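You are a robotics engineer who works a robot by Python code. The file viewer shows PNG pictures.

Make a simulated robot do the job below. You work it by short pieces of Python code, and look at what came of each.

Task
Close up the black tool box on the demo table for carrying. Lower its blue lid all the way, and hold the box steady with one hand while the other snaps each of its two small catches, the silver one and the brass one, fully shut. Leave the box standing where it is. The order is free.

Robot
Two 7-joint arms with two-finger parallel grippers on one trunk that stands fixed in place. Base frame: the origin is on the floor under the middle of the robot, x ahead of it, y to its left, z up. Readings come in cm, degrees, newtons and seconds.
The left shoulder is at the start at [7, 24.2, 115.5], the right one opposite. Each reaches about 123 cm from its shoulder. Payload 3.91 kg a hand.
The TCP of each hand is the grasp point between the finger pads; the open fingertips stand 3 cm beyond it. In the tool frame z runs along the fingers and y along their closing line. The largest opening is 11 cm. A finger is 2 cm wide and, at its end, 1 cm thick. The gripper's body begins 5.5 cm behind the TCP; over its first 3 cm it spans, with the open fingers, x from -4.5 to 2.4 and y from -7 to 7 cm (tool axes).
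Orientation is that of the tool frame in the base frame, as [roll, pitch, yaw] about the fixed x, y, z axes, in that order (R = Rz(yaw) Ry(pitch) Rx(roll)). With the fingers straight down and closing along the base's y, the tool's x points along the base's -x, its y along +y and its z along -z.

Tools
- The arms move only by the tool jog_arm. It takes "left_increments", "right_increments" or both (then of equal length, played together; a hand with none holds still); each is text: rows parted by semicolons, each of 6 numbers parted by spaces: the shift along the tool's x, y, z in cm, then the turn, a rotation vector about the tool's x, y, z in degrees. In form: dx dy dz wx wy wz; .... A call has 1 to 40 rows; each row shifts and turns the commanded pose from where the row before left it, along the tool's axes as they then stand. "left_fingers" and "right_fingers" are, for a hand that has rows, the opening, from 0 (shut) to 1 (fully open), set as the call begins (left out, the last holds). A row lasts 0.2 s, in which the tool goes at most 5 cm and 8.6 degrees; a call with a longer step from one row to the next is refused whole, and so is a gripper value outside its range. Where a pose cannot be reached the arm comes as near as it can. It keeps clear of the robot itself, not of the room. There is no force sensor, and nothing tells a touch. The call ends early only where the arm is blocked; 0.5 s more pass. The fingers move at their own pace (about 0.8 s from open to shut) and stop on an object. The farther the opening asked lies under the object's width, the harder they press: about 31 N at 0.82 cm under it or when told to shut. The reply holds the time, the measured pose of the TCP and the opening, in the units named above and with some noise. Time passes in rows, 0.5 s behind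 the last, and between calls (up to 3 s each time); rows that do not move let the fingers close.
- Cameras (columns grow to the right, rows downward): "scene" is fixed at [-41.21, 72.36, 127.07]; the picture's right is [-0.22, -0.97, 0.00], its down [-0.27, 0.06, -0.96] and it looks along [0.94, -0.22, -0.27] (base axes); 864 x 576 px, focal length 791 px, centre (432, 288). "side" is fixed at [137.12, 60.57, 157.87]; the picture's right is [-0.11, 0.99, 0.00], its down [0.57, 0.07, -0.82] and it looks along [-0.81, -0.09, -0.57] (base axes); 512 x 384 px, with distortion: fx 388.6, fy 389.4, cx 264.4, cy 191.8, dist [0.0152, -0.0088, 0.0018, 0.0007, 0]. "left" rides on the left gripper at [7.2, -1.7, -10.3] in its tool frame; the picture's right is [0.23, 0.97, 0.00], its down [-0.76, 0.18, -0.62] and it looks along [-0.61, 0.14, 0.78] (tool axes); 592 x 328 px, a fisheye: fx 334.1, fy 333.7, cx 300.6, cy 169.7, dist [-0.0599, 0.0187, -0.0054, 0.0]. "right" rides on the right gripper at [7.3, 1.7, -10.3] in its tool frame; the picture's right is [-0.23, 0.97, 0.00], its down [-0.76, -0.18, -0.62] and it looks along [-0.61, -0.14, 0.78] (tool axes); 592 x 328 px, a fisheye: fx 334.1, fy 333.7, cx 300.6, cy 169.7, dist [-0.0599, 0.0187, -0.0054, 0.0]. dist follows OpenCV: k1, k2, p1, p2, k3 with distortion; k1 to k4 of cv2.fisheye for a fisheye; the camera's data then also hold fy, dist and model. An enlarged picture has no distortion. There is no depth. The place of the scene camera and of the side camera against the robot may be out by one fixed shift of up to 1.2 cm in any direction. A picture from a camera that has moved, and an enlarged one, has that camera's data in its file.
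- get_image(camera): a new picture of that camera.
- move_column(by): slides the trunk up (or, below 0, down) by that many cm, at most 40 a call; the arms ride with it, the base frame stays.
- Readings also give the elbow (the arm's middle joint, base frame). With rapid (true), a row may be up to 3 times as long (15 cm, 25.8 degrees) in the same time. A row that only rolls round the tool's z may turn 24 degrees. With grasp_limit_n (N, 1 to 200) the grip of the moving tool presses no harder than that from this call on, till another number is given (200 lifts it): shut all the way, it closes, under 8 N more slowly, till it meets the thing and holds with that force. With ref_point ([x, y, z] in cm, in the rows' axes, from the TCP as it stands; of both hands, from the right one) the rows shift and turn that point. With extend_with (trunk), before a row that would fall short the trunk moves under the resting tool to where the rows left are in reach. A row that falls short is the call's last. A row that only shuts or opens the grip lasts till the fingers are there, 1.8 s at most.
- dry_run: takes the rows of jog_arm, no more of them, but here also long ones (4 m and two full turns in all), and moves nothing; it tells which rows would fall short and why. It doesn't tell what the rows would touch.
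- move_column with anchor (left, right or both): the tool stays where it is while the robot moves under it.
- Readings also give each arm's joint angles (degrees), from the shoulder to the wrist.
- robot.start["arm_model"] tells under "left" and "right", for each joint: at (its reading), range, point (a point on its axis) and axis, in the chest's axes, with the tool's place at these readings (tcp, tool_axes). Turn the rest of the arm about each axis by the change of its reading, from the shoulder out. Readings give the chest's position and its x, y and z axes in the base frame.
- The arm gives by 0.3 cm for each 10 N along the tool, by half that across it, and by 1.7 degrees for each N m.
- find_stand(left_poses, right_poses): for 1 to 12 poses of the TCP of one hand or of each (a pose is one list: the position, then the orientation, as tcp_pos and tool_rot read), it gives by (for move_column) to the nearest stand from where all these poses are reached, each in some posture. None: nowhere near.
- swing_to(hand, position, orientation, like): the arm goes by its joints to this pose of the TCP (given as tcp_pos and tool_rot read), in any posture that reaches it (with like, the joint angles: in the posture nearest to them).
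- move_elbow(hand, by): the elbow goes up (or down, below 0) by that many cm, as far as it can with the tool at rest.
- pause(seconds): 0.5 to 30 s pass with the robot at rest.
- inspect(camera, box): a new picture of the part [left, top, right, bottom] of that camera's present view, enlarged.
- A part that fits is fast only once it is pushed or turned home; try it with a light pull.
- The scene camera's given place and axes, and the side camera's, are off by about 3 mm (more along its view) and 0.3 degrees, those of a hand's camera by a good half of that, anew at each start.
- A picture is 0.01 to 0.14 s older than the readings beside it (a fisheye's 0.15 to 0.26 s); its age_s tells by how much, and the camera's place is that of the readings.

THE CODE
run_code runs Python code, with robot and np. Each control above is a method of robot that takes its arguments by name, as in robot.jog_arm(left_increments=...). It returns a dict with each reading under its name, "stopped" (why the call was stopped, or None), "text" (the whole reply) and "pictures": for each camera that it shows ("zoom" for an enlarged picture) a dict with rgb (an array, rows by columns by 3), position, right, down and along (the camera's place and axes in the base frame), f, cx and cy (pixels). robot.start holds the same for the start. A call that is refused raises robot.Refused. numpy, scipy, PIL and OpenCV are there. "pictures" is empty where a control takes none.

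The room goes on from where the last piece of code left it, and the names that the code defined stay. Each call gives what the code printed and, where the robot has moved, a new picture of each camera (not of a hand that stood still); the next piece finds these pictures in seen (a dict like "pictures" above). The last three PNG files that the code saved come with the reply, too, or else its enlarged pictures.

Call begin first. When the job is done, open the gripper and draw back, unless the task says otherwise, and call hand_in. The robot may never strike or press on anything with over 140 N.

Request:
begin()

```text
The code runs in /workdir/runs/start0.
clock: 0.0
left_tcp_pos: [54.49, 58.45, 120.7]
left_tool_rot: [-180.0, -0.1, -180.0]
left_gripper_width: 11.0
left_joint angles: [10.5, 105.5, 7.3, 114.6, 111.4, -99.2, 25.9]
left_elbow: [7.8, 76.3, 131.1]
right_tcp_pos: [54.1, 3.62, 126.49]
right_tool_rot: [-180.0, -0.1, -180.0]
right_gripper_width: 10.99
right_joint angles: [105.7, 25.6, -70.5, 115.8, -65.2, 106.3, -83.8]
right_elbow: [54.99, -44.68, 130.24]
trunk travel left (down, up): [-60.0, 34.0]
chest position: [0.93, 0.36, 115.5]
chest axes: [[1.0, 0.0004, -0.0072], [-0.0004, 1.0, -0.0037], [0.0072, 0.0037, 1.0]]
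at 0 s; pictures: scene, right, left, side
```

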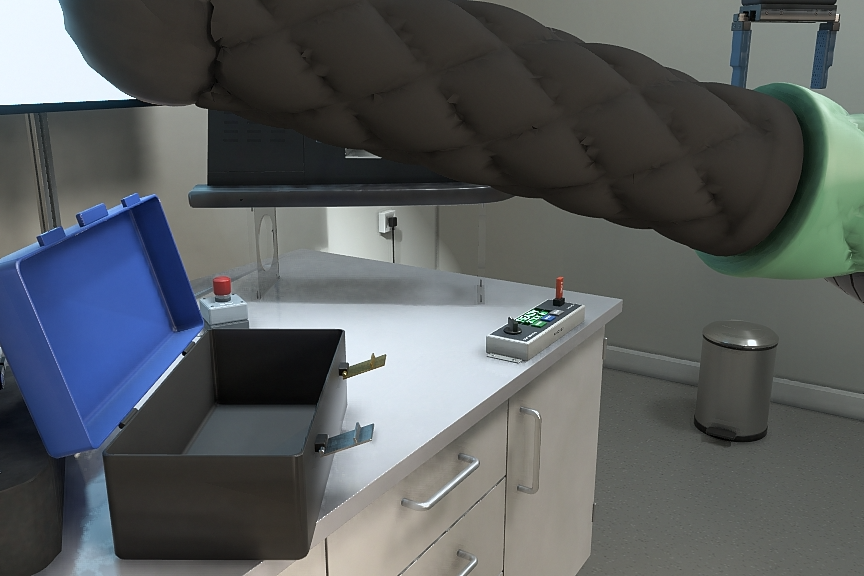

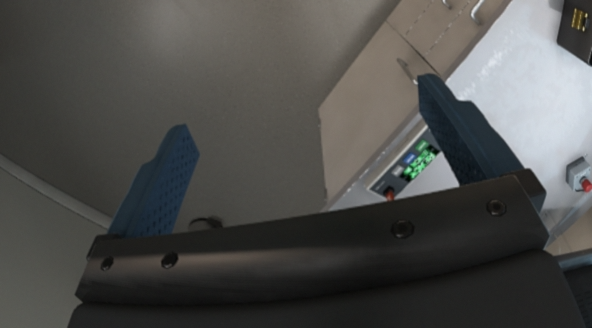

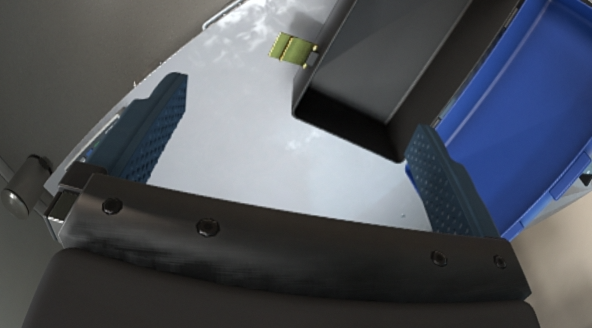

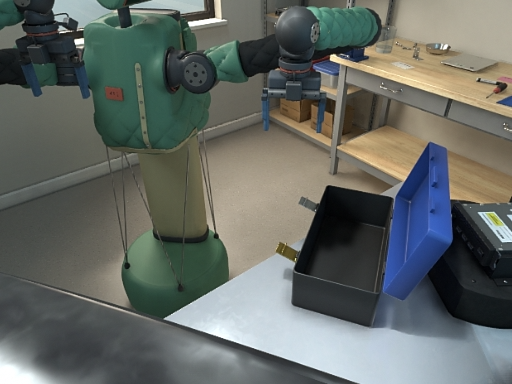

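```python
import numpy as np, cv2, json
from PIL import Image
for k,v in robot.start.items():
    if k not in('pictures','text'): print(k, v)
for k,v in robot.start['pictures'].items():
    print(k,{a:b for a,b in v.items() if a!='rgb'})
r=robot.inspect(camera='scene',box=[0,170,420,576]); Z1=r['pictures']['zoom']
print({a:b for a,b in Z1.items() if a!='rgb'}, Z1['rgb'].shape)
r=robot.inspect(camera='side',box=[260,130,480,340]); Z2=r['pictures']['zoom']
print({a:b for a,b in Z2.items() if a!='rgb'}, Z2['rgb'].shape)
r=robot.inspect(camera='scene',box=[290,330,410,470]); Z3=r['pictures']['zoom']
print(r['text'])
```

```text
stopped None
clock 0.0
left_tcp_pos [54.49, 58.45, 120.7]
left_tool_rot [-180.0, -0.1, -180.0]
left_gripper_width 11.0
left_joint angles [10.5, 105.5, 7.3, 114.6, 111.4, -99.2, 25.9]
left_elbow [7.8, 76.3, 131.1]
right_tcp_pos [54.1, 3.62, 126.49]
right_tool_rot [-180.0, -0.1, -180.0]
right_gripper_width 10.99
right_joint angles [105.7, 25.6, -70.5, 115.8, -65.2, 106.3, -83.8]
right_elbow [54.99, -44.68, 130.24]
trunk travel left (down, up) [-60.0, 34.0]
chest position [0.93, 0.36, 115.5]
chest axes [[1.0, 0.0004, -0.0072], [-0.0004, 1.0, -0.0037], [0.0072, 0.0037, 1.0]]
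arm_model {'left': {'at': [10.49, 105.53, 7.3, 114.56, 111.36, -99.21, 25.89], 'range': [[-66.0, 170.0], [-23.0, 147.0], [-147.0, 147.0], [2.0, 144.0], [-164.0, 164.0], [-115.0, 115.0], [-172.0, 172.0]], 'point': [[6.17, 15.16, 0.17], [6.17, 23.82, 0.21], [5.35, 39.44, 4.53], [6.96, 75.74, 15.76], [22.41, 72.04, 19.83], [52.48, 57.37, 25.57], [52.56, 57.41, 20.07]], 'axis': [[0.0, -1.0, -0.0037], [0.982, -0.0007, 0.1891], [0.0506, -0.9625, -0.2665], [0.3055, 0.2689, -0.9134], [-0.8859, 0.432, -0.1691], [-0.4364, -0.8997, -0.0122], [-0.0135, -0.007, 0.9999]], 'slides': [False, False, False, False, False, False, False], 'tcp': [52.74, 57.51, 6.57], 'tool_axes': [[-0.9999, 0.0, -0.0135], [-0.0001, 1.0, 0.007], [0.0135, 0.007, -0.9999]]}, 'right': {'at': [105.7, 25.56, -70.46, 115.75, -65.24, 106.34, -83.76], 'range': [[-66.0, 170.0], [-23.0, 147.0], [-147.0, 147.0], [2.0, 144.0], [-164.0, 164.0], [-115.0, 115.0], [-172.0, 172.0]], 'point': [[6.17, -16.01, 0.06], [6.17, -24.68, 0.03], [20.23, -31.69, 4.06], [54.15, -44.91, 15.1], [55.8, -29.78, 21.2], [52.12, 2.54, 30.91], [52.19, 2.58, 25.41]], 'axis': [[0.0, -1.0, -0.0037], [0.2775, 0.0036, -0.9607], [0.8667, -0.4324, 0.2487], [-0.4002, -0.305, 0.8642], [-0.1083, 0.9521, 0.2859], [-0.994, -0.1088, -0.014], [0.0134, 0.0062, -0.9999]], 'slides': [False, False, False, False, False, False, False], 'tcp': [52.38, 2.66, 11.91], 'tool_axes': [[-0.9999, -0.0002, -0.0134], [-0.0003, 1.0, 0.0062], [0.0134, 0.0062, -0.9999]]}}
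scene {'position': array([-41.21,  72.36, 127.07]), 'right': array([-0.2237, -0.9747,  0.    ]), 'down': array([-0.2673,  0.0614, -0.9617]), 'along': array([ 0.9373, -0.2151, -0.2743]), 'f': 791.3, 'cx': 432.0, 'cy': 288.0, 'age_s': 0.081}
right {'position': array([ 46.83,   5.31, 136.94]), 'right': array([ 0.2259,  0.9742, -0.0012]), 'down': array([ 0.7626, -0.176 ,  0.6225]), 'along': array([ 0.6062, -0.1415, -0.7826]), 'f': 334.1, 'cx': 300.6, 'cy': 169.7, 'fy': 333.7, 'dist': array([-0.0599,  0.0187, -0.0054,  0.    ]), 'model': 'fisheye', 'age_s': 0.21}
left {'position': array([ 47.16,  56.82, 131.03]), 'right': array([-2.279e-01,  9.737e-01,  6.000e-04]), 'down': array([0.763 , 0.1781, 0.6213]), 'along': array([ 0.6049,  0.142 , -0.7835]), 'f': 334.1, 'cx': 300.6, 'cy': 169.7, 'fy': 333.7, 'dist': array([-0.0599,  0.0187, -0.0054,  0.    ]), 'model': 'fisheye', 'age_s': 0.223}
side {'position': array([137.12,  60.57, 157.87]), 'right': array([-0.1133,  0.9936,  0.    ]), 'down': array([ 0.5701,  0.065 , -0.819 ]), 'along': array([-0.8137, -0.0928, -0.5738]), 'f': 388.6, 'cx': 264.4, 'cy': 191.8, 'fy': 389.4, 'dist': array([ 0.0152, -0.0088,  0.0018,  0.0007,  0.    ]), 'model': 'radial', 'age_s': 0.098}
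{'position': array([-41.21,  72.36, 127.07]), 'right': array([-0.2237, -0.9747,  0.    ]), 'down': array([-0.2673,  0.0614, -0.9617]), 'along': array([ 0.9373, -0.2151, -0.2743]), 'f': 1122.6, 'cx': 612.9, 'cy': 167.4, 'age_s': 0.081} (576, 864, 3)
{'position': array([137.12,  60.57, 157.87]), 'right': array([-0.1133,  0.9936,  0.    ]), 'down': array([ 0.5701,  0.065 , -0.819 ]), 'along': array([-0.8137, -0.0928, -0.5738]), 'f': 713.7, 'cx': 62.9, 'cy': 113.3, 'age_s': 0.098} (384, 512, 3)
4.11 times; it has an f, cx and cy of its own
at 0 s; pictures: 002_zoom.png, 003_zoom.png, 004_zoom.png
```

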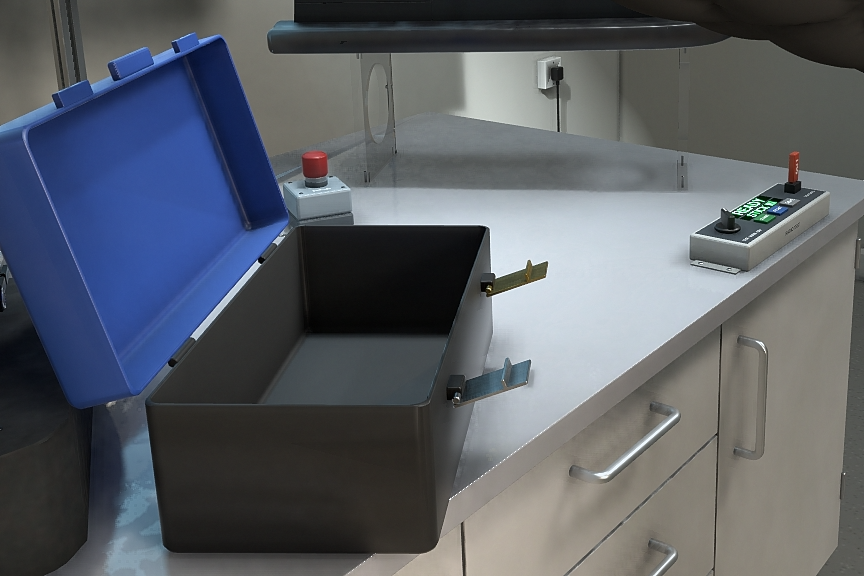

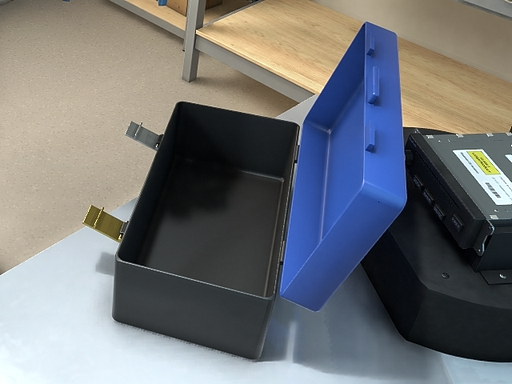

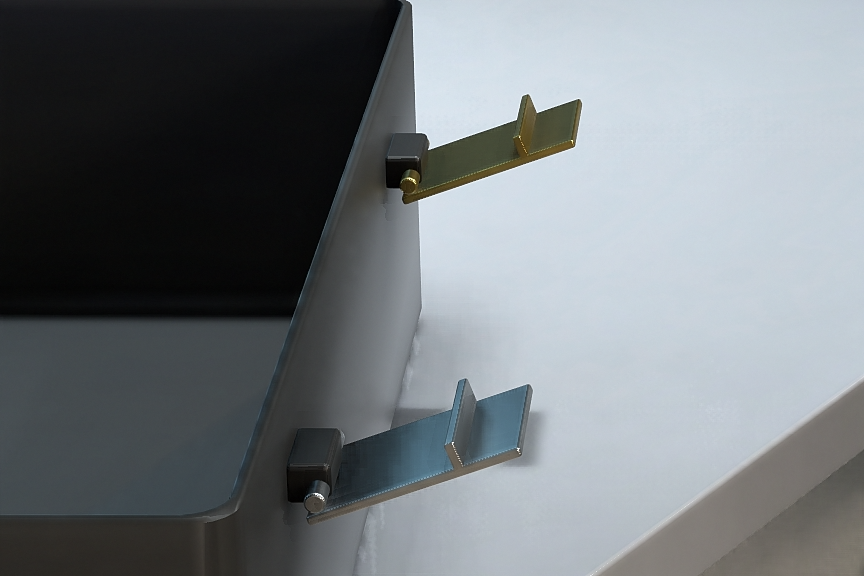

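```python
np.set_printoptions(precision=2,suppress=True)
def ray(P,u,v):
    fx=P['f']; fy=P.get('fy',fx) ; m=P.get('model')
    K=np.array([[fx,0,P['cx']],[0,fy,P['cy']],[0,0,1.]])
    if m=='fisheye':
        x,y=cv2.fisheye.undistortPoints(np.array([[[u,v]]],float),K,np.array(P['dist'],float))[0,0]
    elif m=='radial':
        x,y=cv2.undistortPoints(np.array([[[u,v]]],float),K,np.array(P['dist'],float))[0,0]
    else:
        x=(u-P['cx'])/fx;y=(v-P['cy'])/fy
    d=np.array(P['along'])+x*np.array(P['right'])+y*np.array(P['down'])
    return np.array(P['position'],float),d/np.linalg.norm(d)
def proj(P,X):
    X=np.atleast_2d(X)-np.array(P['position'])
    C=np.stack([X@np.array(P['right']),X@np.array(P['down']),X@np.array(P['along'])],1)
    fx=P['f']; fy=P.get('fy',fx) ; m=P.get('model')
    K=np.array([[fx,0,P['cx']],[0,fy,P['cy']],[0,0,1.]])
    if m=='fisheye':
        return cv2.fisheye.projectPoints(C[None],np.zeros(3),np.zeros(3),K,np.array(P['dist'],float))[0][0]
    d=np.array(P['dist'],float) if m=='radial' else np.zeros(5)
    return cv2.projectPoints(C,np.zeros(3),np.zeros(3),K,d)[0][:,0]
def tri(*obs):
    A=np.zeros((3,3));b=np.zeros(3);rs=[]
    for P,u,v in obs:
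        o,d=ray(P,u,v);M=np.eye(3)-np.outer(d,d);A+=M;b+=M@o;rs.append((o,M))
    X=np.linalg.solve(A,b)
    return X,[round(float(np.linalg.norm(M@(X-o))),2) for o,M in rs]
def onz(P,u,v,z):
    o,d=ray(P,u,v);return o+d*(z-o[2])/d[2]
pts={'rim near hinge':((147,403),(299,125)),'rim near front':((430,404),(177,102)),'rim far front':((488,227),(115,256)),'rim far hinge':((298,226),(274,298)),
'lid near top':((25,130),(366,22)),'lid far top':((222,35),(362,183)),
'silver tip':((529,371),(128,129)),'brass tip':((547,270),(87,215)),
'tab near':((73,92),(372,40)),'tab mid':((131,62),(375,83)),'tab far':((186,42),(371,137))}
for k,(a,b) in pts.items(): print(k,*tri((Z1,*a),(Z2,*b)))
```

```text
rim near hinge [37.63 88.65 88.5 ] [0.09, 0.09]
rim near front [33.05 68.73 88.45] [0.12, 0.12]
rim far front [70.71 60.02 88.67] [0.13, 0.13]
rim far hinge [75.52 79.7  88.67] [0.06, 0.06]
lid near top [ 38.97  94.37 108.71] [0.14, 0.14]
lid far top [ 76.69  85.43 108.89] [0.13, 0.13]
silver tip [39.84 60.55 86.91] [0.07, 0.07]
brass tip [61.46 55.45 86.91] [0.02, 0.02]
tab near [ 46.66  93.02 109.76] [0.04, 0.04]
tab mid [ 57.95  90.84 109.81] [0.04, 0.04]
tab far [ 69.18  87.89 109.52] [0.09, 0.09]
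at 0 s; pictures: none, as the robot has not moved
```

```python
Z4=robot.inspect(camera='scene',box=[0,180,170,290])['pictures']['zoom']
Z5=robot.inspect(camera='side',box=[385,135,475,255])['pictures']['zoom']
Z6=robot.inspect(camera='scene',box=[40,310,240,480])['pictures']['zoom']
```

```text
at 0 s; pictures: 005_zoom.png, 006_zoom.png, 007_zoom.png
```

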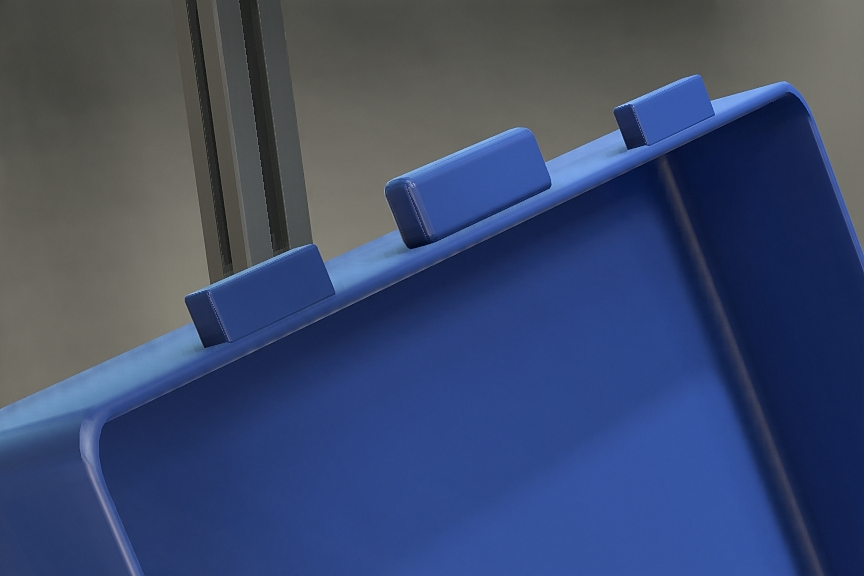

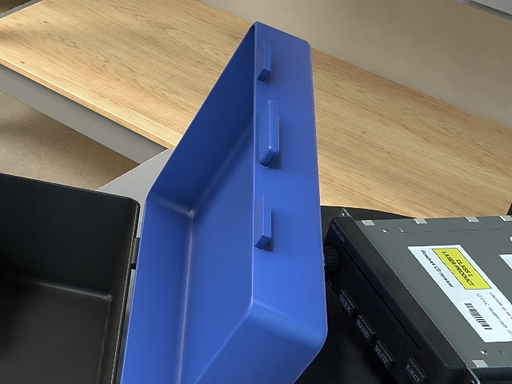

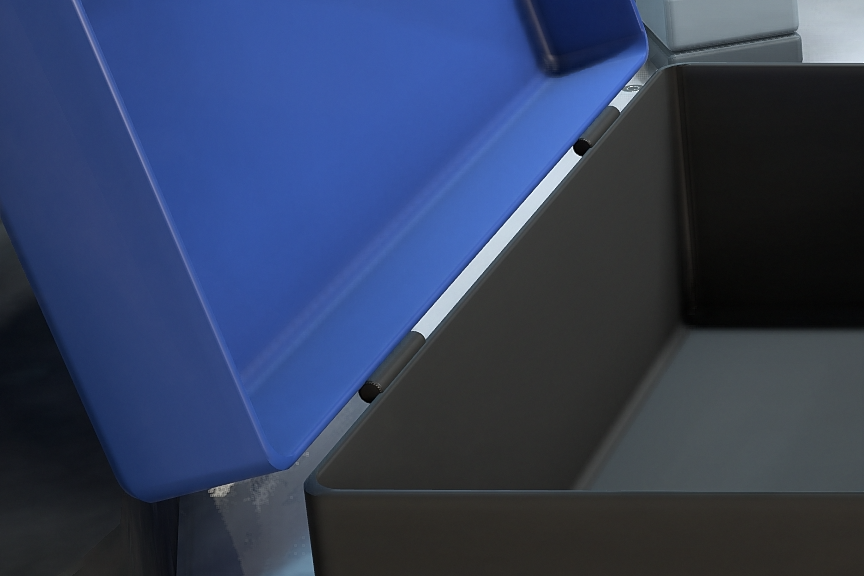

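```python
ang=np.radians(-13.1)
U=np.array([np.cos(ang),np.sin(ang),0]);W=np.array([-np.sin(ang),np.cos(ang),0]);Zv=np.array([0,0,1.])
O=np.array([51.88,64.37,0])
def B(X): X=np.array(X)-O; return np.array([X@U,X@W,X[2]])
def Wd(u,w,z): return O+u*U+w*W+z*Zv
for k,(a,b) in pts.items(): print(k,B(tri((Z1,*a),(Z2,*b))[0]))
def onu(P,px,py,u):
    o,d=ray(P,px,py); return B(o+d*(u-(o-O)@U)/(d@U))
def onw(P,px,py,w):
    o,d=ray(P,px,py); return B(o+d*(w-(o-O)@W)/(d@W))
print('midtab near top',*[B(tri((Z4,397,181),(Z5,273,101))[0])],tri((Z4,397,181),(Z5,273,101))[1])
print('midtab far top',*[B(tri((Z4,522,128),(Z5,274,149))[0])],tri((Z4,522,128),(Z5,274,149))[1])
print('keeper near: near top',B(tri((Z4,209,290),(Z5,264,42))[0]),'far top',B(tri((Z4,315,244),(Z5,264,68))[0]))
print('keeper far: near top',B(tri((Z4,631,103),(Z5,263,195))[0]),'far top',B(tri((Z4,700,75),(Z5,263,234))[0]))
print('midtab near end face',[onu(Z4,*p,-3) for p in[(384,183),(411,178),(431,243),(408,249)]])
print('keeper near end face',[onu(Z4,*p,-13.5) for p in[(184,296),(209,290),(226,342),(203,348)]])
print('lid near end',[onu(Z1,*p,-19.6) for p in[(20,130),(131,398),(75,410)]], onu(Z4,80,420,-19.6), onu(Z6,283,472,-19.6),onu(Z6,135,505,-19.6))
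print('box near face',[onu(Z1,*p,-19.6) for p in[(146,403),(163,552),(440,552),(432,403)]])
print('hinge',onu(Z6,369,393,-13),onu(Z6,582,147,9))
print('silver',[onu(Z3,*p,-12.7) for p in[(315,503),(308,520),(520,452),(450,446),(462,468),(288,465),(288,500),(330,465)]])
print('brass',[onu(Z3,*p,9.7) for p in[(408,185),(404,201),(574,145),(516,136),(524,156),(387,157),(387,186),(420,157)]])
S=robot.start['pictures']
print('bottom far',B(tri((Z2,112,318),(Z3,422,310))[0]),tri((Z2,112,318),(Z3,422,310))[1])
```

```text
rim near hinge [-19.39  20.42  88.5 ]
rim near front [-19.33  -0.02  88.45]
rim far front [19.33  0.03 88.67]
rim far hinge [19.55 20.29 88.67]
lid near top [-19.38  26.29 108.71]
lid far top [ 19.39  26.14 108.89]
silver tip [-10.86  -6.45  86.91]
brass tip [11.36 -6.51 86.91]
tab near [-11.58  26.72 109.76]
tab mid [ -0.08  27.15 109.81]
tab far [ 11.52  26.82 109.52]
midtab near top [ -3.41  27.22 110.33] [0.16, 0.16]
midtab far top [  3.47  27.22 110.37] [0.11, 0.11]
keeper near: near top [-13.46  26.67 109.98] far top [ -8.91  26.64 110.02]
keeper far: near top [  8.94  26.65 110.05] far top [ 13.52  26.6  110.06]
midtab near end face [array([ -3.  ,  27.85, 110.3 ]), array([ -3.  ,  27.22, 110.41]), array([ -3.  ,  26.95, 108.92]), array([ -3.  ,  27.49, 108.78])]
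keeper near end face [array([-13.5 ,  27.32, 109.97]), array([-13.5 ,  26.8 , 110.09]), array([-13.5 ,  26.6 , 109.02]), array([-13.5 ,  27.09, 108.9 ])]
lid near end [array([-19.6 ,  26.62, 108.85]), array([-19.6 ,  21.51,  89.03]), array([-19.6 ,  25.67,  88.07])] [-19.6   26.46 108.92] [-19.6   21.12  89.17] [-19.6   25.72  88.07]
box near face [array([-19.6 ,  20.48,  88.64]), array([-19.6 ,  20.62,  76.29]), array([-19.6 ,  -0.15,  76.33]), array([-19.6 ,  -0.1 ,  88.67])]
hinge [-13.    21.11  88.58] [ 9.   20.87 88.8 ]
silver [array([-12.7 ,  -0.76,  85.26]), array([-12.7 ,  -0.55,  84.75]), array([-12.7 ,  -6.35,  86.79]), array([-12.7 ,  -4.46,  86.96]), array([-12.7 ,  -4.77,  86.31]), array([-12.7 ,  -0.07,  86.39]), array([-12.7 ,  -0.03,  85.35]), array([-12.7 ,  -1.21,  86.39])]
brass [array([ 9.7 , -0.82, 85.37]), array([ 9.7 , -0.67, 84.79]), array([ 9.7 , -6.44, 86.82]), array([ 9.7 , -4.5 , 87.14]), array([ 9.7 , -4.75, 86.42]), array([ 9.7 , -0.15, 86.38]), array([ 9.7 , -0.11, 85.34]), array([ 9.7 , -1.26, 86.38])]
bottom far [19.44  0.01 76.38] [0.01, 0.01]
at 0 s; pictures: none, as the robot has not moved
```

```python
from scipy.spatial.transform import Rotation as Rot, Slerp
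state={k:v for k,v in robot.start.items() if k!='pictures'}
def meas(h,s=None):
    s=s or state
    return np.array(s[h+'_tcp_pos'],float),Rot.from_euler('xyz',s[h+'_tool_rot'],degrees=True).as_matrix()
cmd={h:meas(h) for h in('left','right')}
def interp(a,b,step=2.5,astep=6,n=None):
    (p0,R0),(p1,R1)=a,b
    rv=Rot.from_matrix(R0.T@R1).as_rotvec()
    n=n or max(1,int(np.ceil(max(np.linalg.norm(p1-p0)/step,np.degrees(np.linalg.norm(rv))/astep))))
    return [(p0+(p1-p0)*i/n,R0@Rot.from_rotvec(rv*i/n).as_matrix()) for i in range(1,n+1)]
def rows(start,path):
    out=[];p,R=start
    for q,Q in path:
        d=R.T@(q-p);w=np.degrees(Rot.from_matrix(R.T@Q).as_rotvec())
        out.append(' '.join('%.4f'%x for x in(*d,*w)));p,R=q,Q
    return ';'.join(out)
def report(h):
    p,R=meas(h);pc,Rc=cmd[h]
    e=p-pc
    print(h,'box',B(p),'err uwz',np.array([e@U,e@W,e[2]]),'rot err',np.degrees(Rot.from_matrix(Rc.T@R).as_rotvec()),'open',state[h+'_gripper_width'],'q',state[h+'_joint angles'],'elbow',state[h+'_elbow'])
def upd(r):
    state.update({k:v for k,v in r.items() if k!='pictures'})
    if r.get('stopped'): print('STOPPED',r['stopped'],r['text'])
def follow(h,path,fingers=None,**kw):
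    for i in range(0,len(path),40):
        pp=path[i:i+40]
        a={h+'_increments':rows(cmd[h],pp)}
        if fingers is not None: a[h+'_fingers']=fingers
        r=robot.jog_arm(**a,**kw);upd(r)
        if r.get('stopped'):
            cmd[h]=meas(h);report(h);return r
        cmd[h]=pp[-1]
    report(h);return r
def go(h,*poses,step=2.5,astep=6,fingers=None,**kw):
    path=[];a=cmd[h]
    for b in poses: path+=interp(a,b,step,astep);a=b
    return follow(h,path,fingers,**kw)
def dry(h,poses,start=None):
    r=robot.dry_run(**{h+'_increments':rows(start or cmd[h],poses)});print(r['text']);return r
HW,HZ=20.9,88.7
def rn(th):
    t=np.radians(th);return -np.cos(t)*W+np.sin(t)*Zv, np.sin(t)*W+np.cos(t)*Zv
def lidpt(th,u,r,n):
    rh,nh=rn(th);return Wd(u,HW,HZ)+r*rh+n*nh
def lidpose(th,r=24.35,n=0.8,u=0):
    rh,nh=rn(th);return lidpt(th,u,r,n),np.stack([-U,nh,-rh],1)
def boxlines(th=105):
    L=[]
    for z in(76.3,88.6):
        c=[Wd(-19.6,-.1,z),Wd(19.6,-.1,z),Wd(19.6,20.5,z),Wd(-19.6,20.5,z)]
        L+=[(c[i],c[(i+1)%4]) for i in range(4)]
    for n in(0,4.7):
        c=[lidpt(th,-19.6,.4,n),lidpt(th,19.6,.4,n),lidpt(th,19.6,21.05,n),lidpt(th,-19.6,21.05,n)]
        L+=[(c[i],c[(i+1)%4]) for i in range(4)]
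    for n in(.45,1.15):
        c=[lidpt(th,-3.5,21.05,n),lidpt(th,3.5,21.05,n),lidpt(th,3.5,22.6,n),lidpt(th,-3.5,22.6,n)]
        L+=[(c[i],c[(i+1)%4]) for i in range(4)]
    return L
def overlay(P,L,name,s=2):
    im=cv2.resize(np.ascontiguousarray(P['rgb']),None,fx=s,fy=s,interpolation=cv2.INTER_CUBIC)
    for a,b in L:
        X=np.linspace(a,b,30);ok=(X-P['position'])@P['along']>1
        if ok.sum()<2: continue
        q=proj(P,X[ok])*s
        cv2.polylines(im,[np.clip(q,-9999,9999).round().astype(np.int32)],False,(255,60,60),1,cv2.LINE_AA)
    Image.fromarray(im).save(name)
overlay(S['left'],boxlines(),'ov.png')
dry('left',[lidpose(105,32),lidpose(105)]+[lidpose(t) for t in range(98,-1,-7)])
```

```text
every row is in reach
at 0 s; pictures: scene, side, ov.png
```

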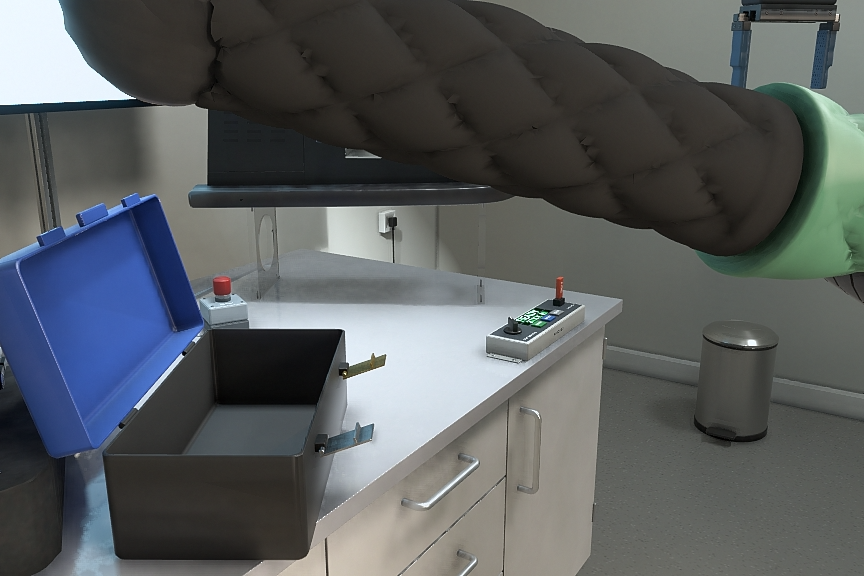

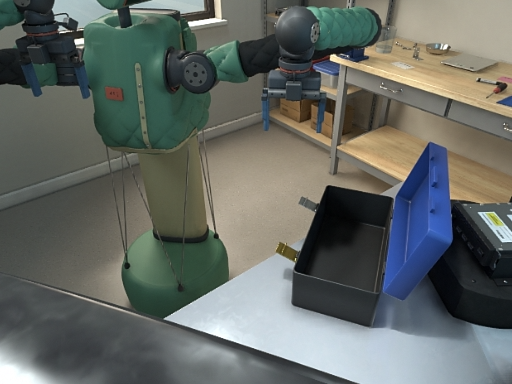

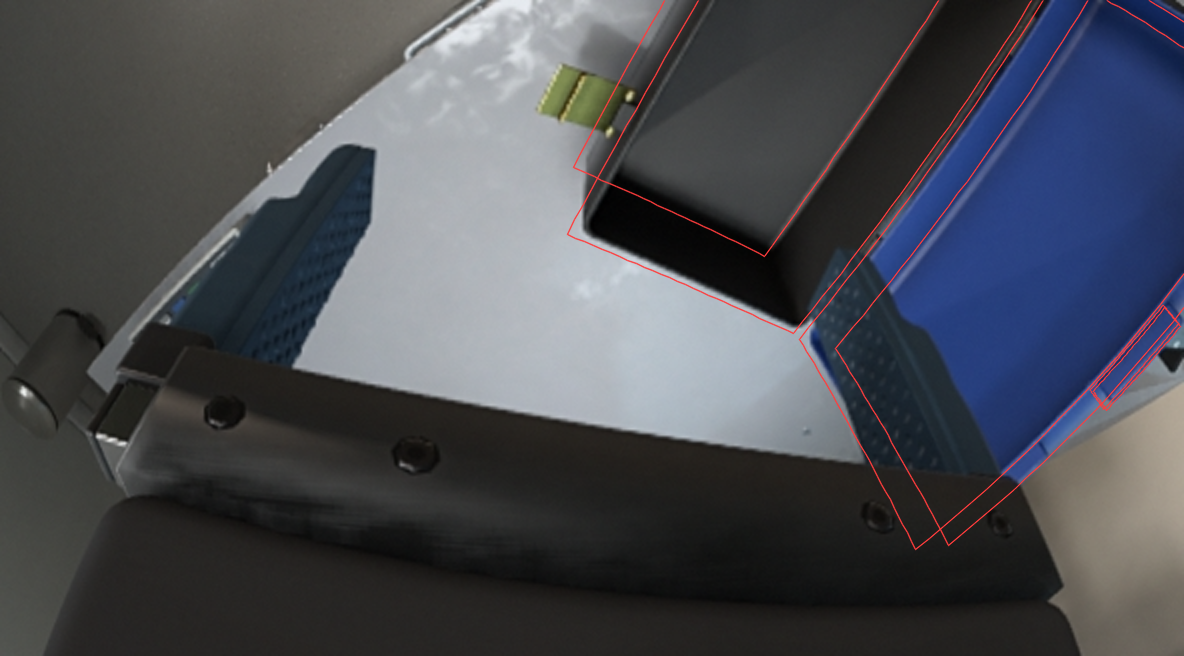

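```python
Rdown=np.stack([-U,W,-Zv],1)
go('left',(Wd(-6,12,122),Rdown))
robot.pause(seconds=0.5)
L1=robot.get_image(camera='left')['pictures']['left']
overlay(L1,boxlines(),'ov1.png')
go('left',lidpose(105,33))
robot.pause(seconds=0.5)
L2=robot.get_image(camera='left')['pictures']['left']
overlay(L2,boxlines(),'ov2.png')
```

```text
left box [ -6.08  11.93 122.06] err uwz [-0.08 -0.07  0.06] rot err [0.2 0.  0.2] open 11.0 q [37.0, 111.5, -25.0, 101.8, 109.7, -99.2, -11.0] elbow [-1.35, 75.36, 132.26]
left box [ -0.01  29.95 120.54] err uwz [-0.01 -0.27  0.17] rot err [0.1  0.08 0.29] open 11.0 q [-11.8, 110.8, 7.6, 62.0, 122.4, -103.6, -34.9] elbow [14.93, 74.21, 133.73]
at 7 s; pictures: scene, left, side, ov1.png, ov2.png
```

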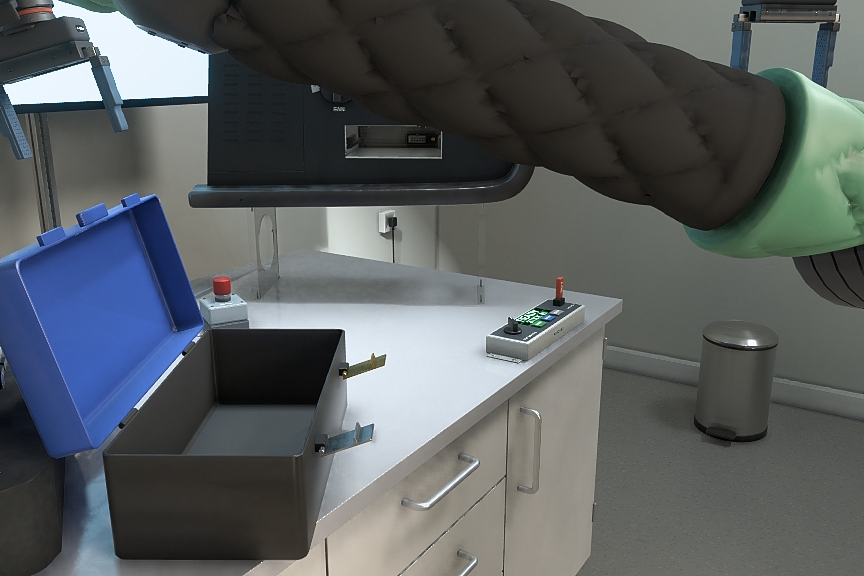

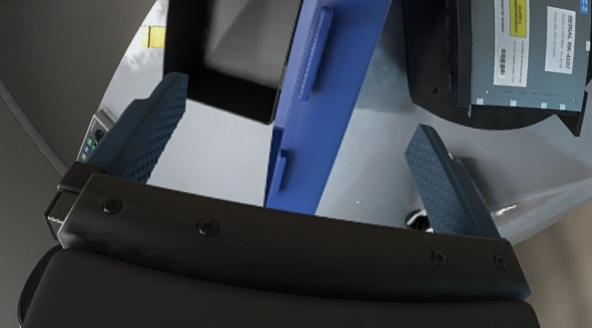

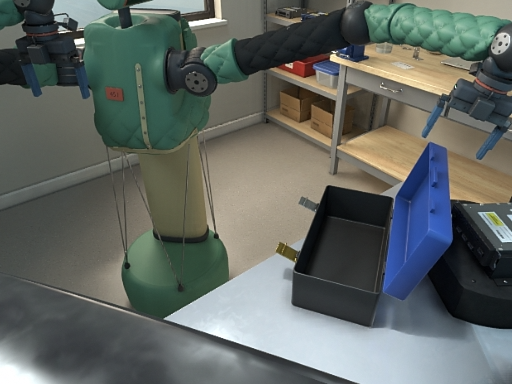

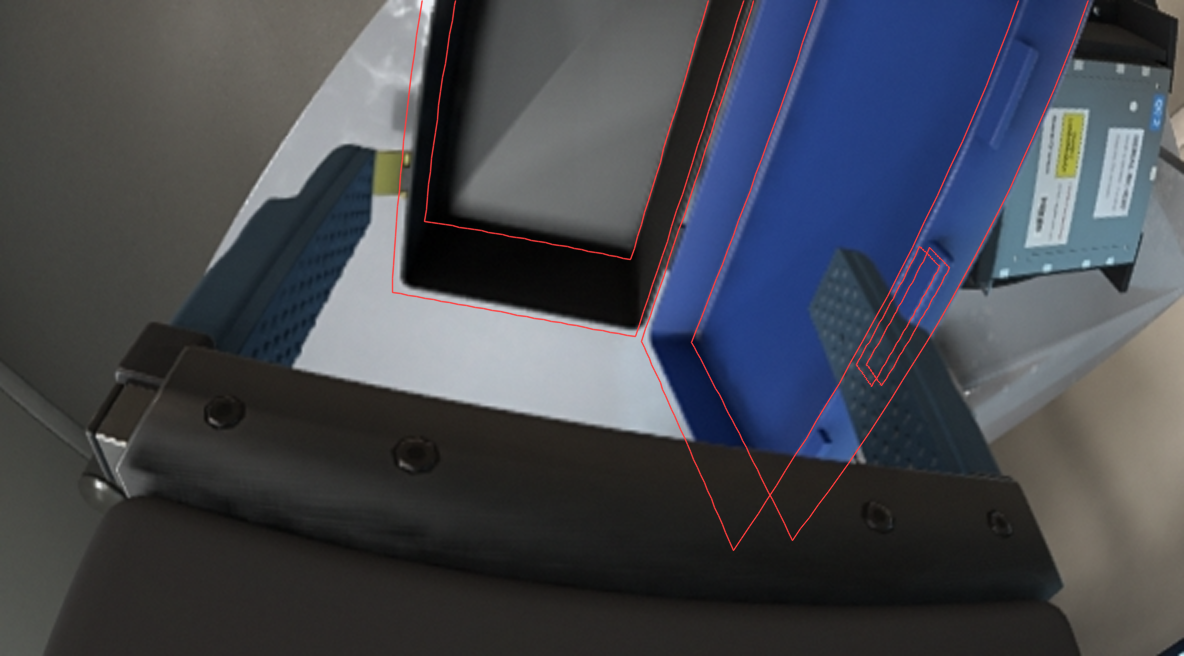

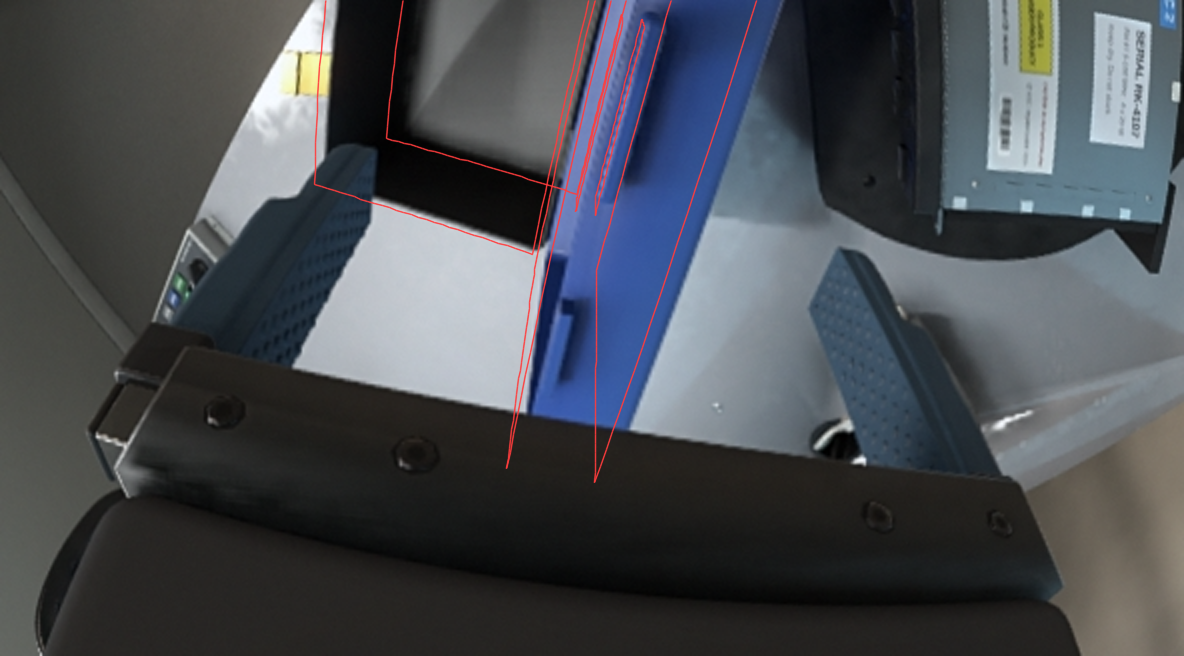

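```python
def fingerlines(h,op=None,pose=None):
    p,R=pose or meas(h);op=state[h+'_gripper_width'] if op is None else op
    L=[]
    for s in(-1,1):
        c=[p+R@np.array([x,s*(op/2+y),3]) for x,y in((-1,0),(1,0),(1,1),(-1,1))]
        L+=[(c[i],c[(i+1)%4]) for i in range(4)]
        L+=[(q,q-3*R[:,2]) for q in c]
    return L
A1=robot.inspect(camera='scene',box=[0,50,170,240])['pictures']['zoom']
A2=robot.inspect(camera='side',box=[410,95,512,190])['pictures']['zoom']
overlay(A1,boxlines()+fingerlines('left'),'a1.png',s=1.5)
overlay(A2,boxlines()+fingerlines('left'),'a2.png',s=2)
print(A1['f'],A2['f'])
```

```text
2398.8 1577.4
at 7 s; pictures: a1.png, a2.png
```

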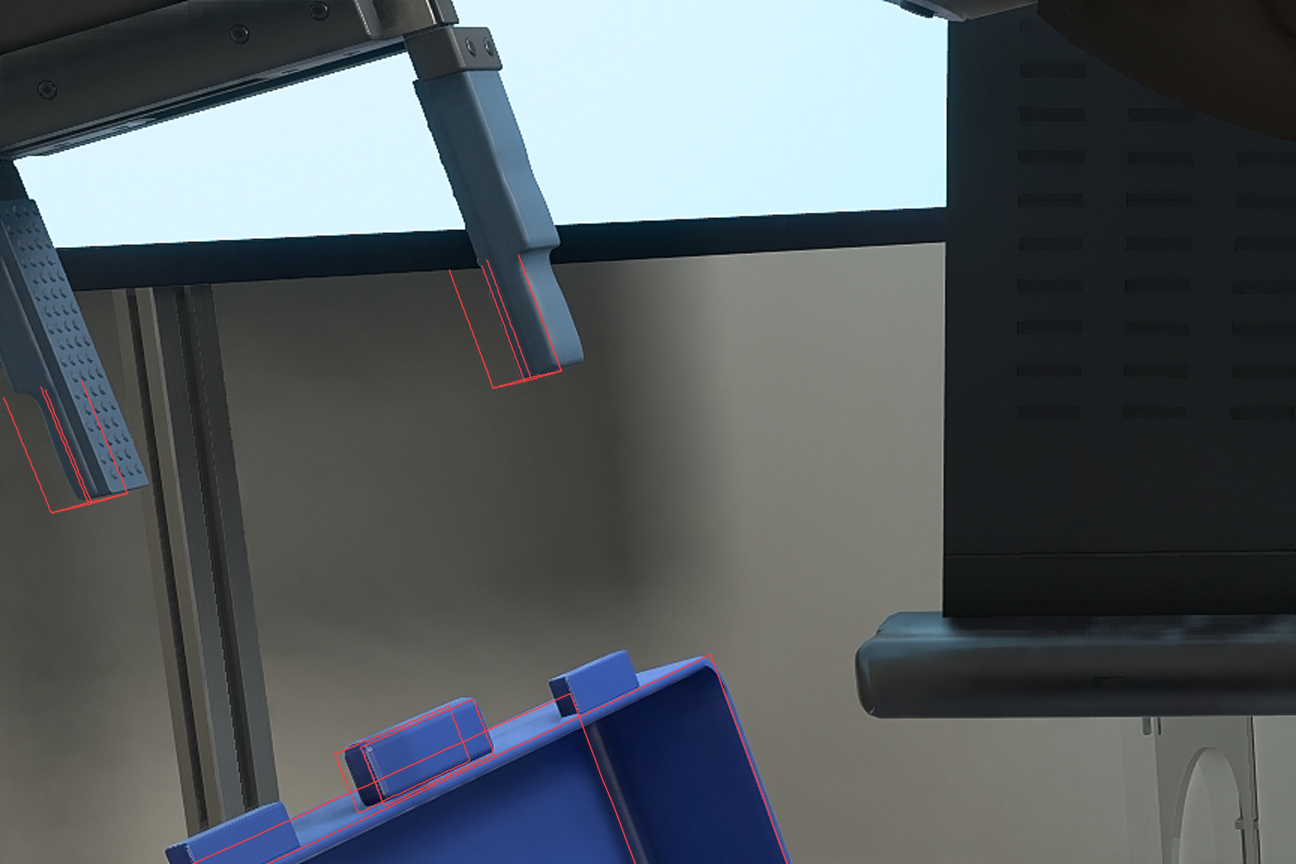

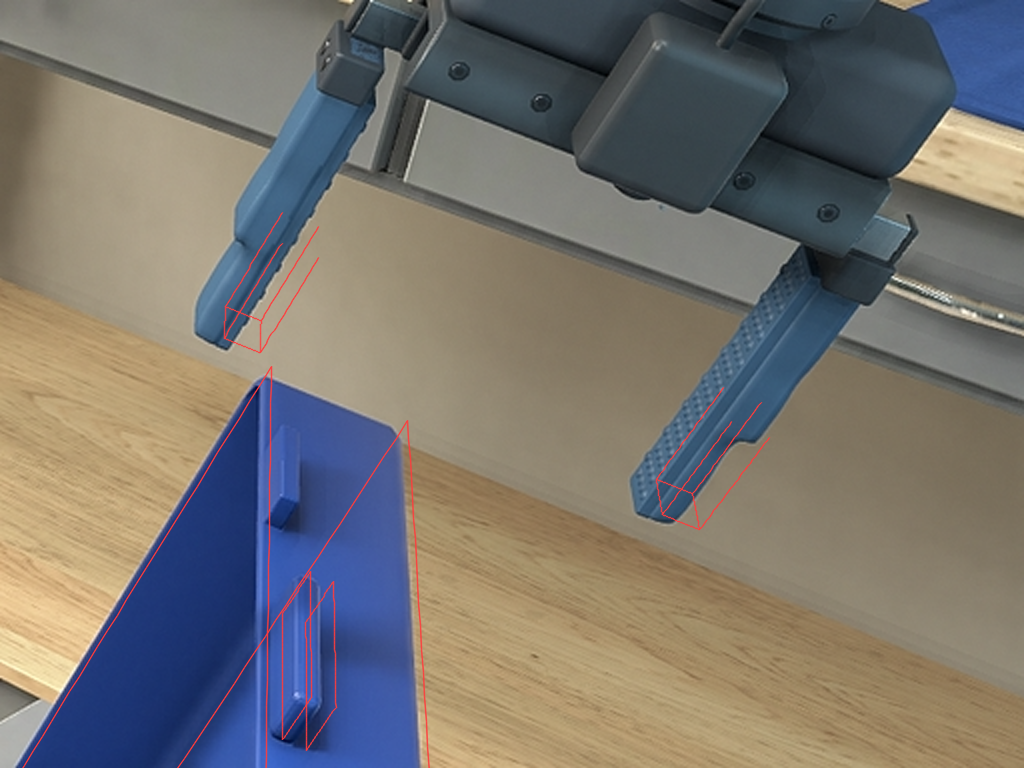

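```python
SH=-0.35*U+0.65*W-0.25*Zv
O=O+SH
def B(X): X=np.array(X)-O; return np.array([X@U,X@W,X[2]])
def fix(P):
    P=dict(P);P['position']=np.array(P['position'])+SH;return P
def zoom(cam,box):
    P=robot.inspect(camera=cam,box=box)['pictures']['zoom']
    return fix(P) if cam in('scene','side') else P
go('left',lidpose(105,26.8,0.7),fingers=0.25,step=1.5)
robot.pause(seconds=0.5)
A1=zoom('scene',[20,140,170,240]);A2=zoom('side',[410,130,490,200])
overlay(A1,boxlines()+fingerlines('left'),'a1.png',s=1)
overlay(A2,boxlines()+fingerlines('left'),'a2.png',s=1.5)
overlay(robot.get_image(camera='left')['pictures']['left'],boxlines()+fingerlines('left'),'a3.png')
```

```text
left box [ -0.12  28.21 114.65] err uwz [-0.12 -0.3   0.24] rot err [-0.    0.3   0.33] open 2.75 q [-7.7, 106.3, 4.2, 67.5, 118.9, -100.6, -32.4] elbow [12.7, 76.23, 130.41]
at 9 s; pictures: scene, left, side, a1.png, a2.png, a3.png
```

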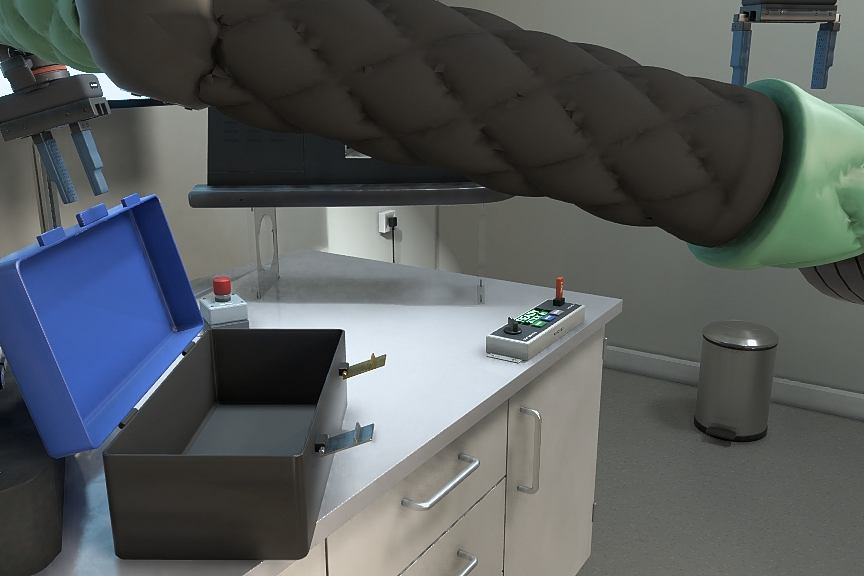

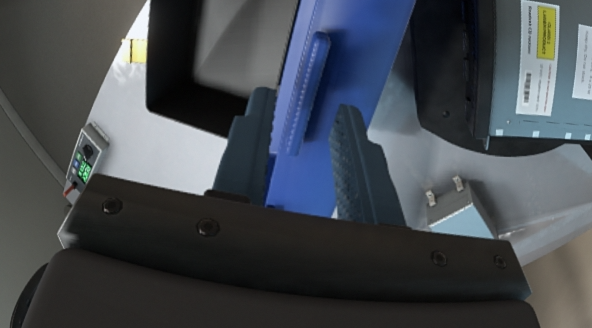

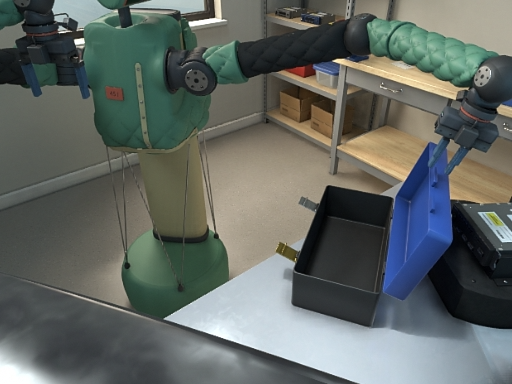

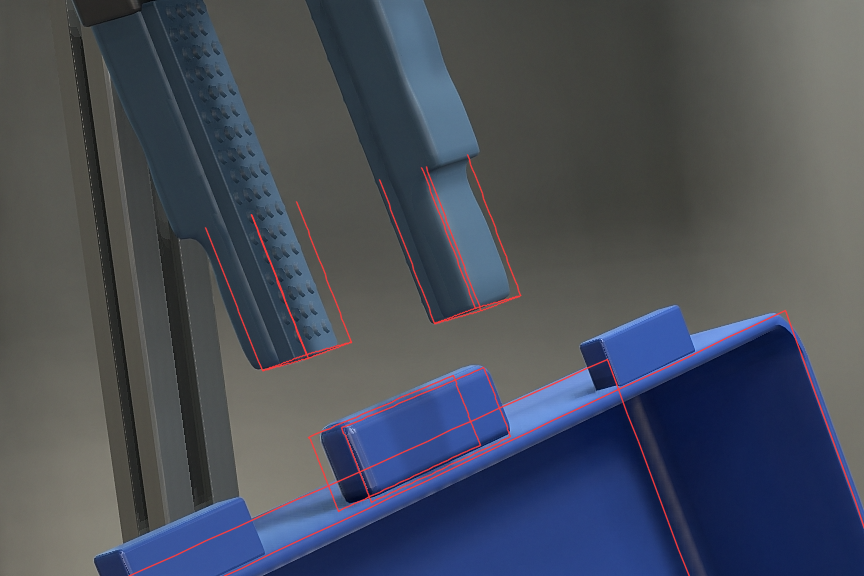

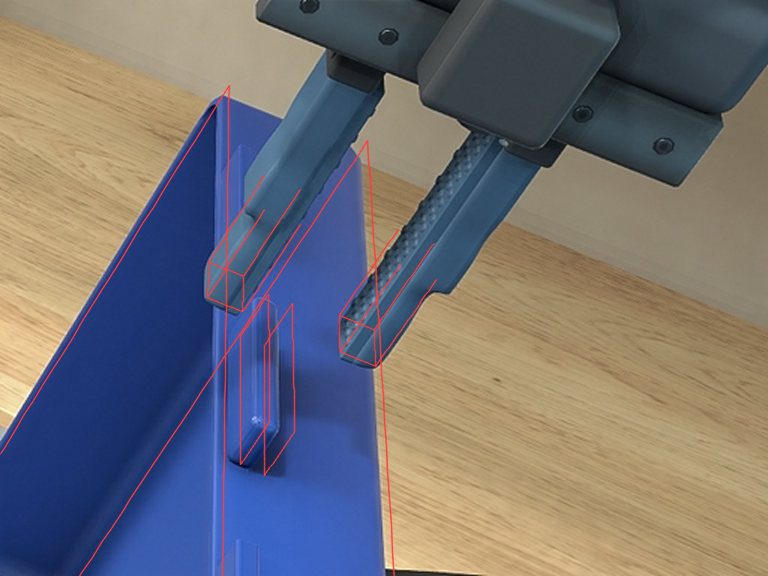

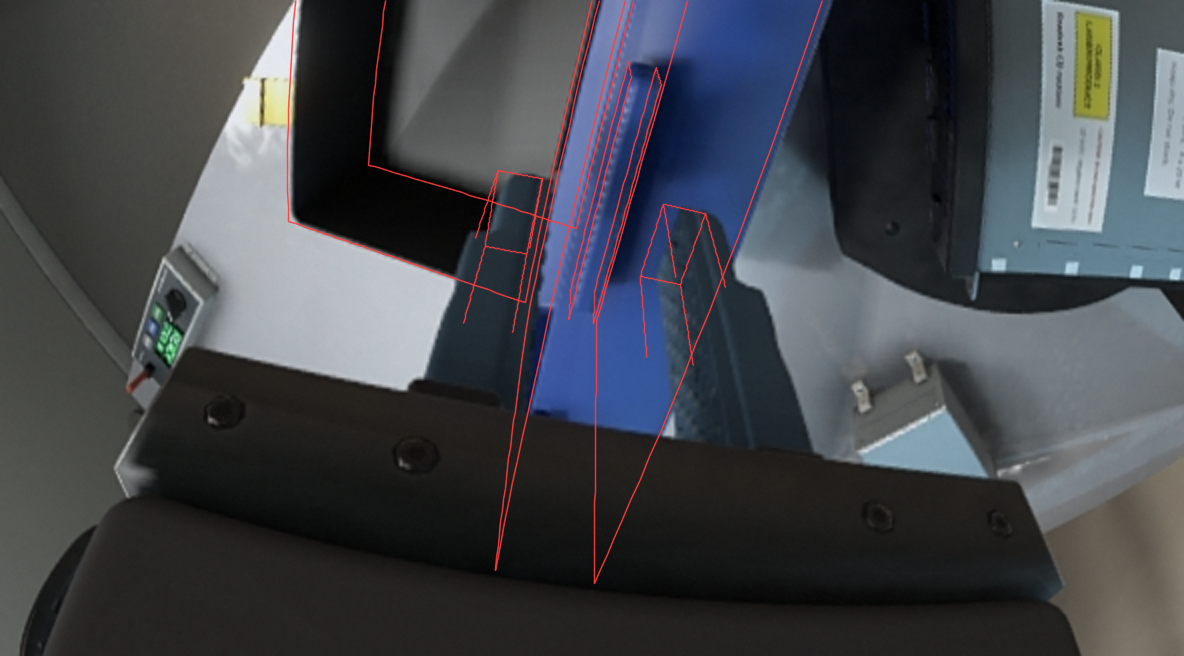

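```python
def sync(h,n=3):
    ps=[];Rs=[]
    for i in range(n):
        upd(robot.pause(seconds=0.5));p,R=meas(h);ps.append(p);Rs.append(R)
    cmd[h]=(np.mean(ps,0),Rot.from_matrix(np.array(Rs)).mean().as_matrix())
    print('sync spread',np.std(ps,0))
sync('left')
go('left',lidpose(105,24.3,0.65),step=0.7)
follow('left',[cmd['left']]*8,fingers=0,grasp_limit_n=14)
A1=zoom('scene',[20,140,170,240]);A2=zoom('side',[410,130,490,200])
```

```text
sync spread [0. 0. 0.]
left box [  0.01  28.09 112.  ] err uwz [ 0.01  0.27 -0.  ] rot err [ 0.1  -0.27 -0.24] open 2.75 q [-6.6, 105.1, 2.0, 69.0, 118.7, -98.3, -31.6] elbow [12.32, 76.55, 129.06]
left box [ -0.04  27.91 112.06] err uwz [-0.04  0.1   0.06] rot err [ 0.3  -0.34 -0.11] open 0.8 q [-6.7, 105.1, 2.1, 69.0, 118.8, -98.5, -31.7] elbow [12.32, 76.55, 129.06]
at 15 s; pictures: scene, left, side, 030_zoom.png, 031_zoom.png
```

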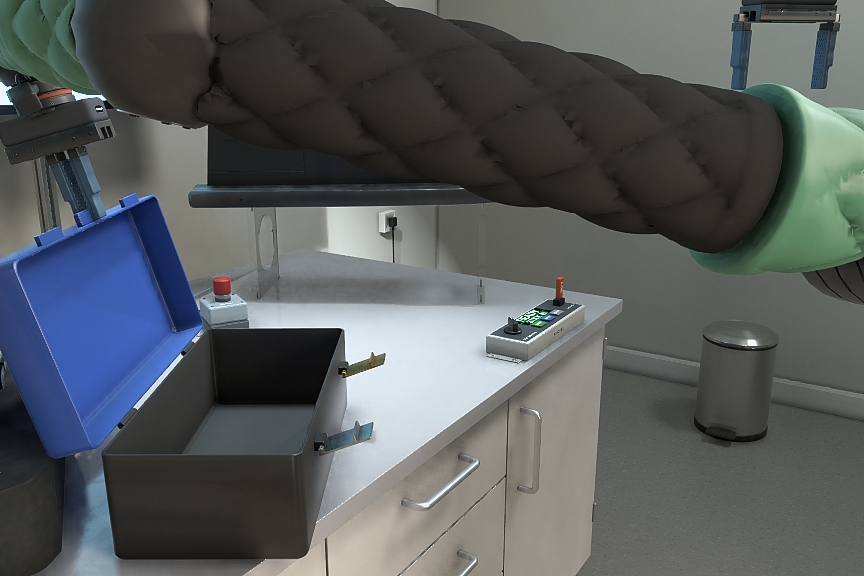

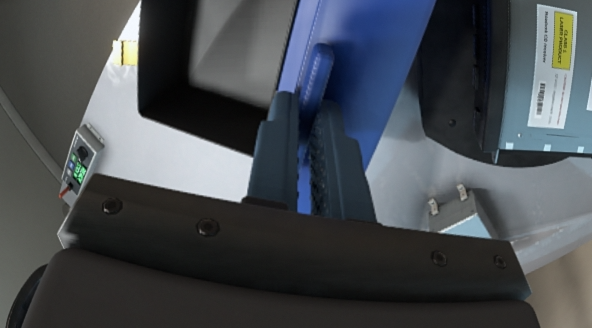

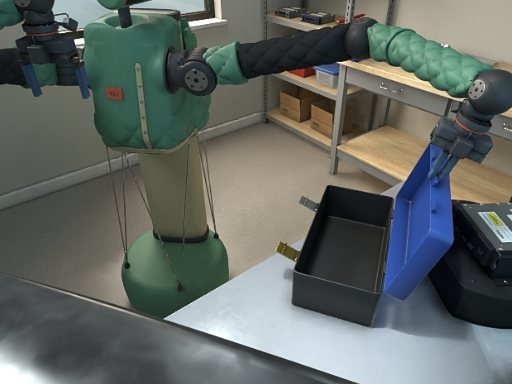

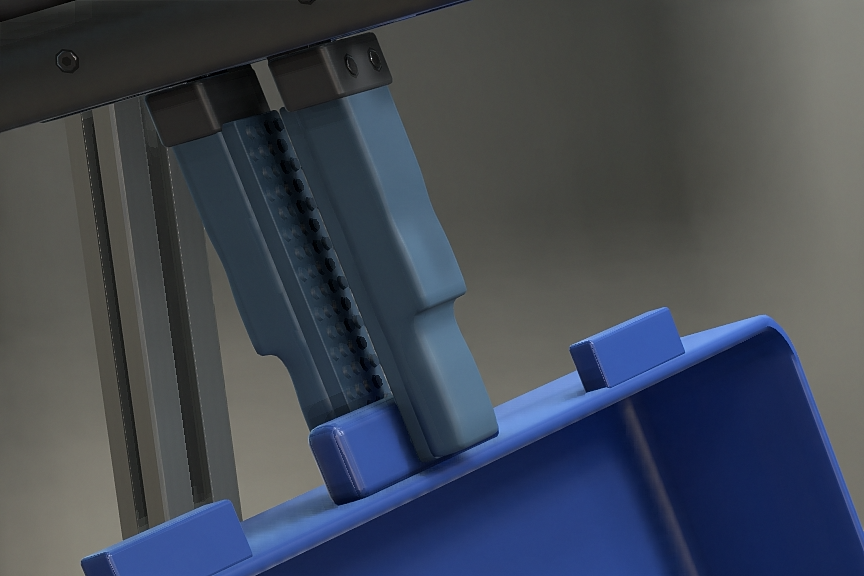

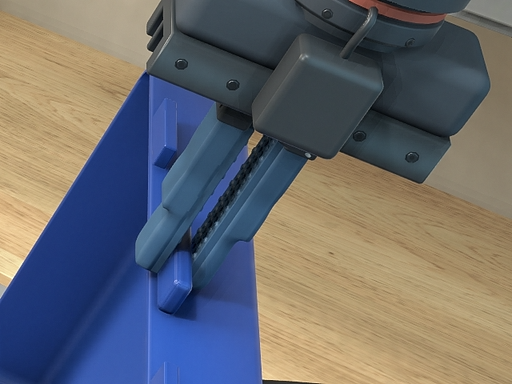

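```python
follow('left',[lidpose(t,24.3,0.65) for t in np.linspace(105,60,19)[1:]])
A1=zoom('scene',[60,130,400,400])
overlay(A1,boxlines(60)+fingerlines('left'),'a1.png',s=1)
```

```text
left box [  0.04   9.2  110.07] err uwz [ 0.04 -0.12  0.  ] rot err [-0.1   0.1  -0.17] open 0.77 q [17.7, 117.5, -24.4, 117.3, 80.5, -77.1, 9.1] elbow [3.23, 73.14, 138.55]
at 19 s; pictures: scene, left, side, a1.png
```

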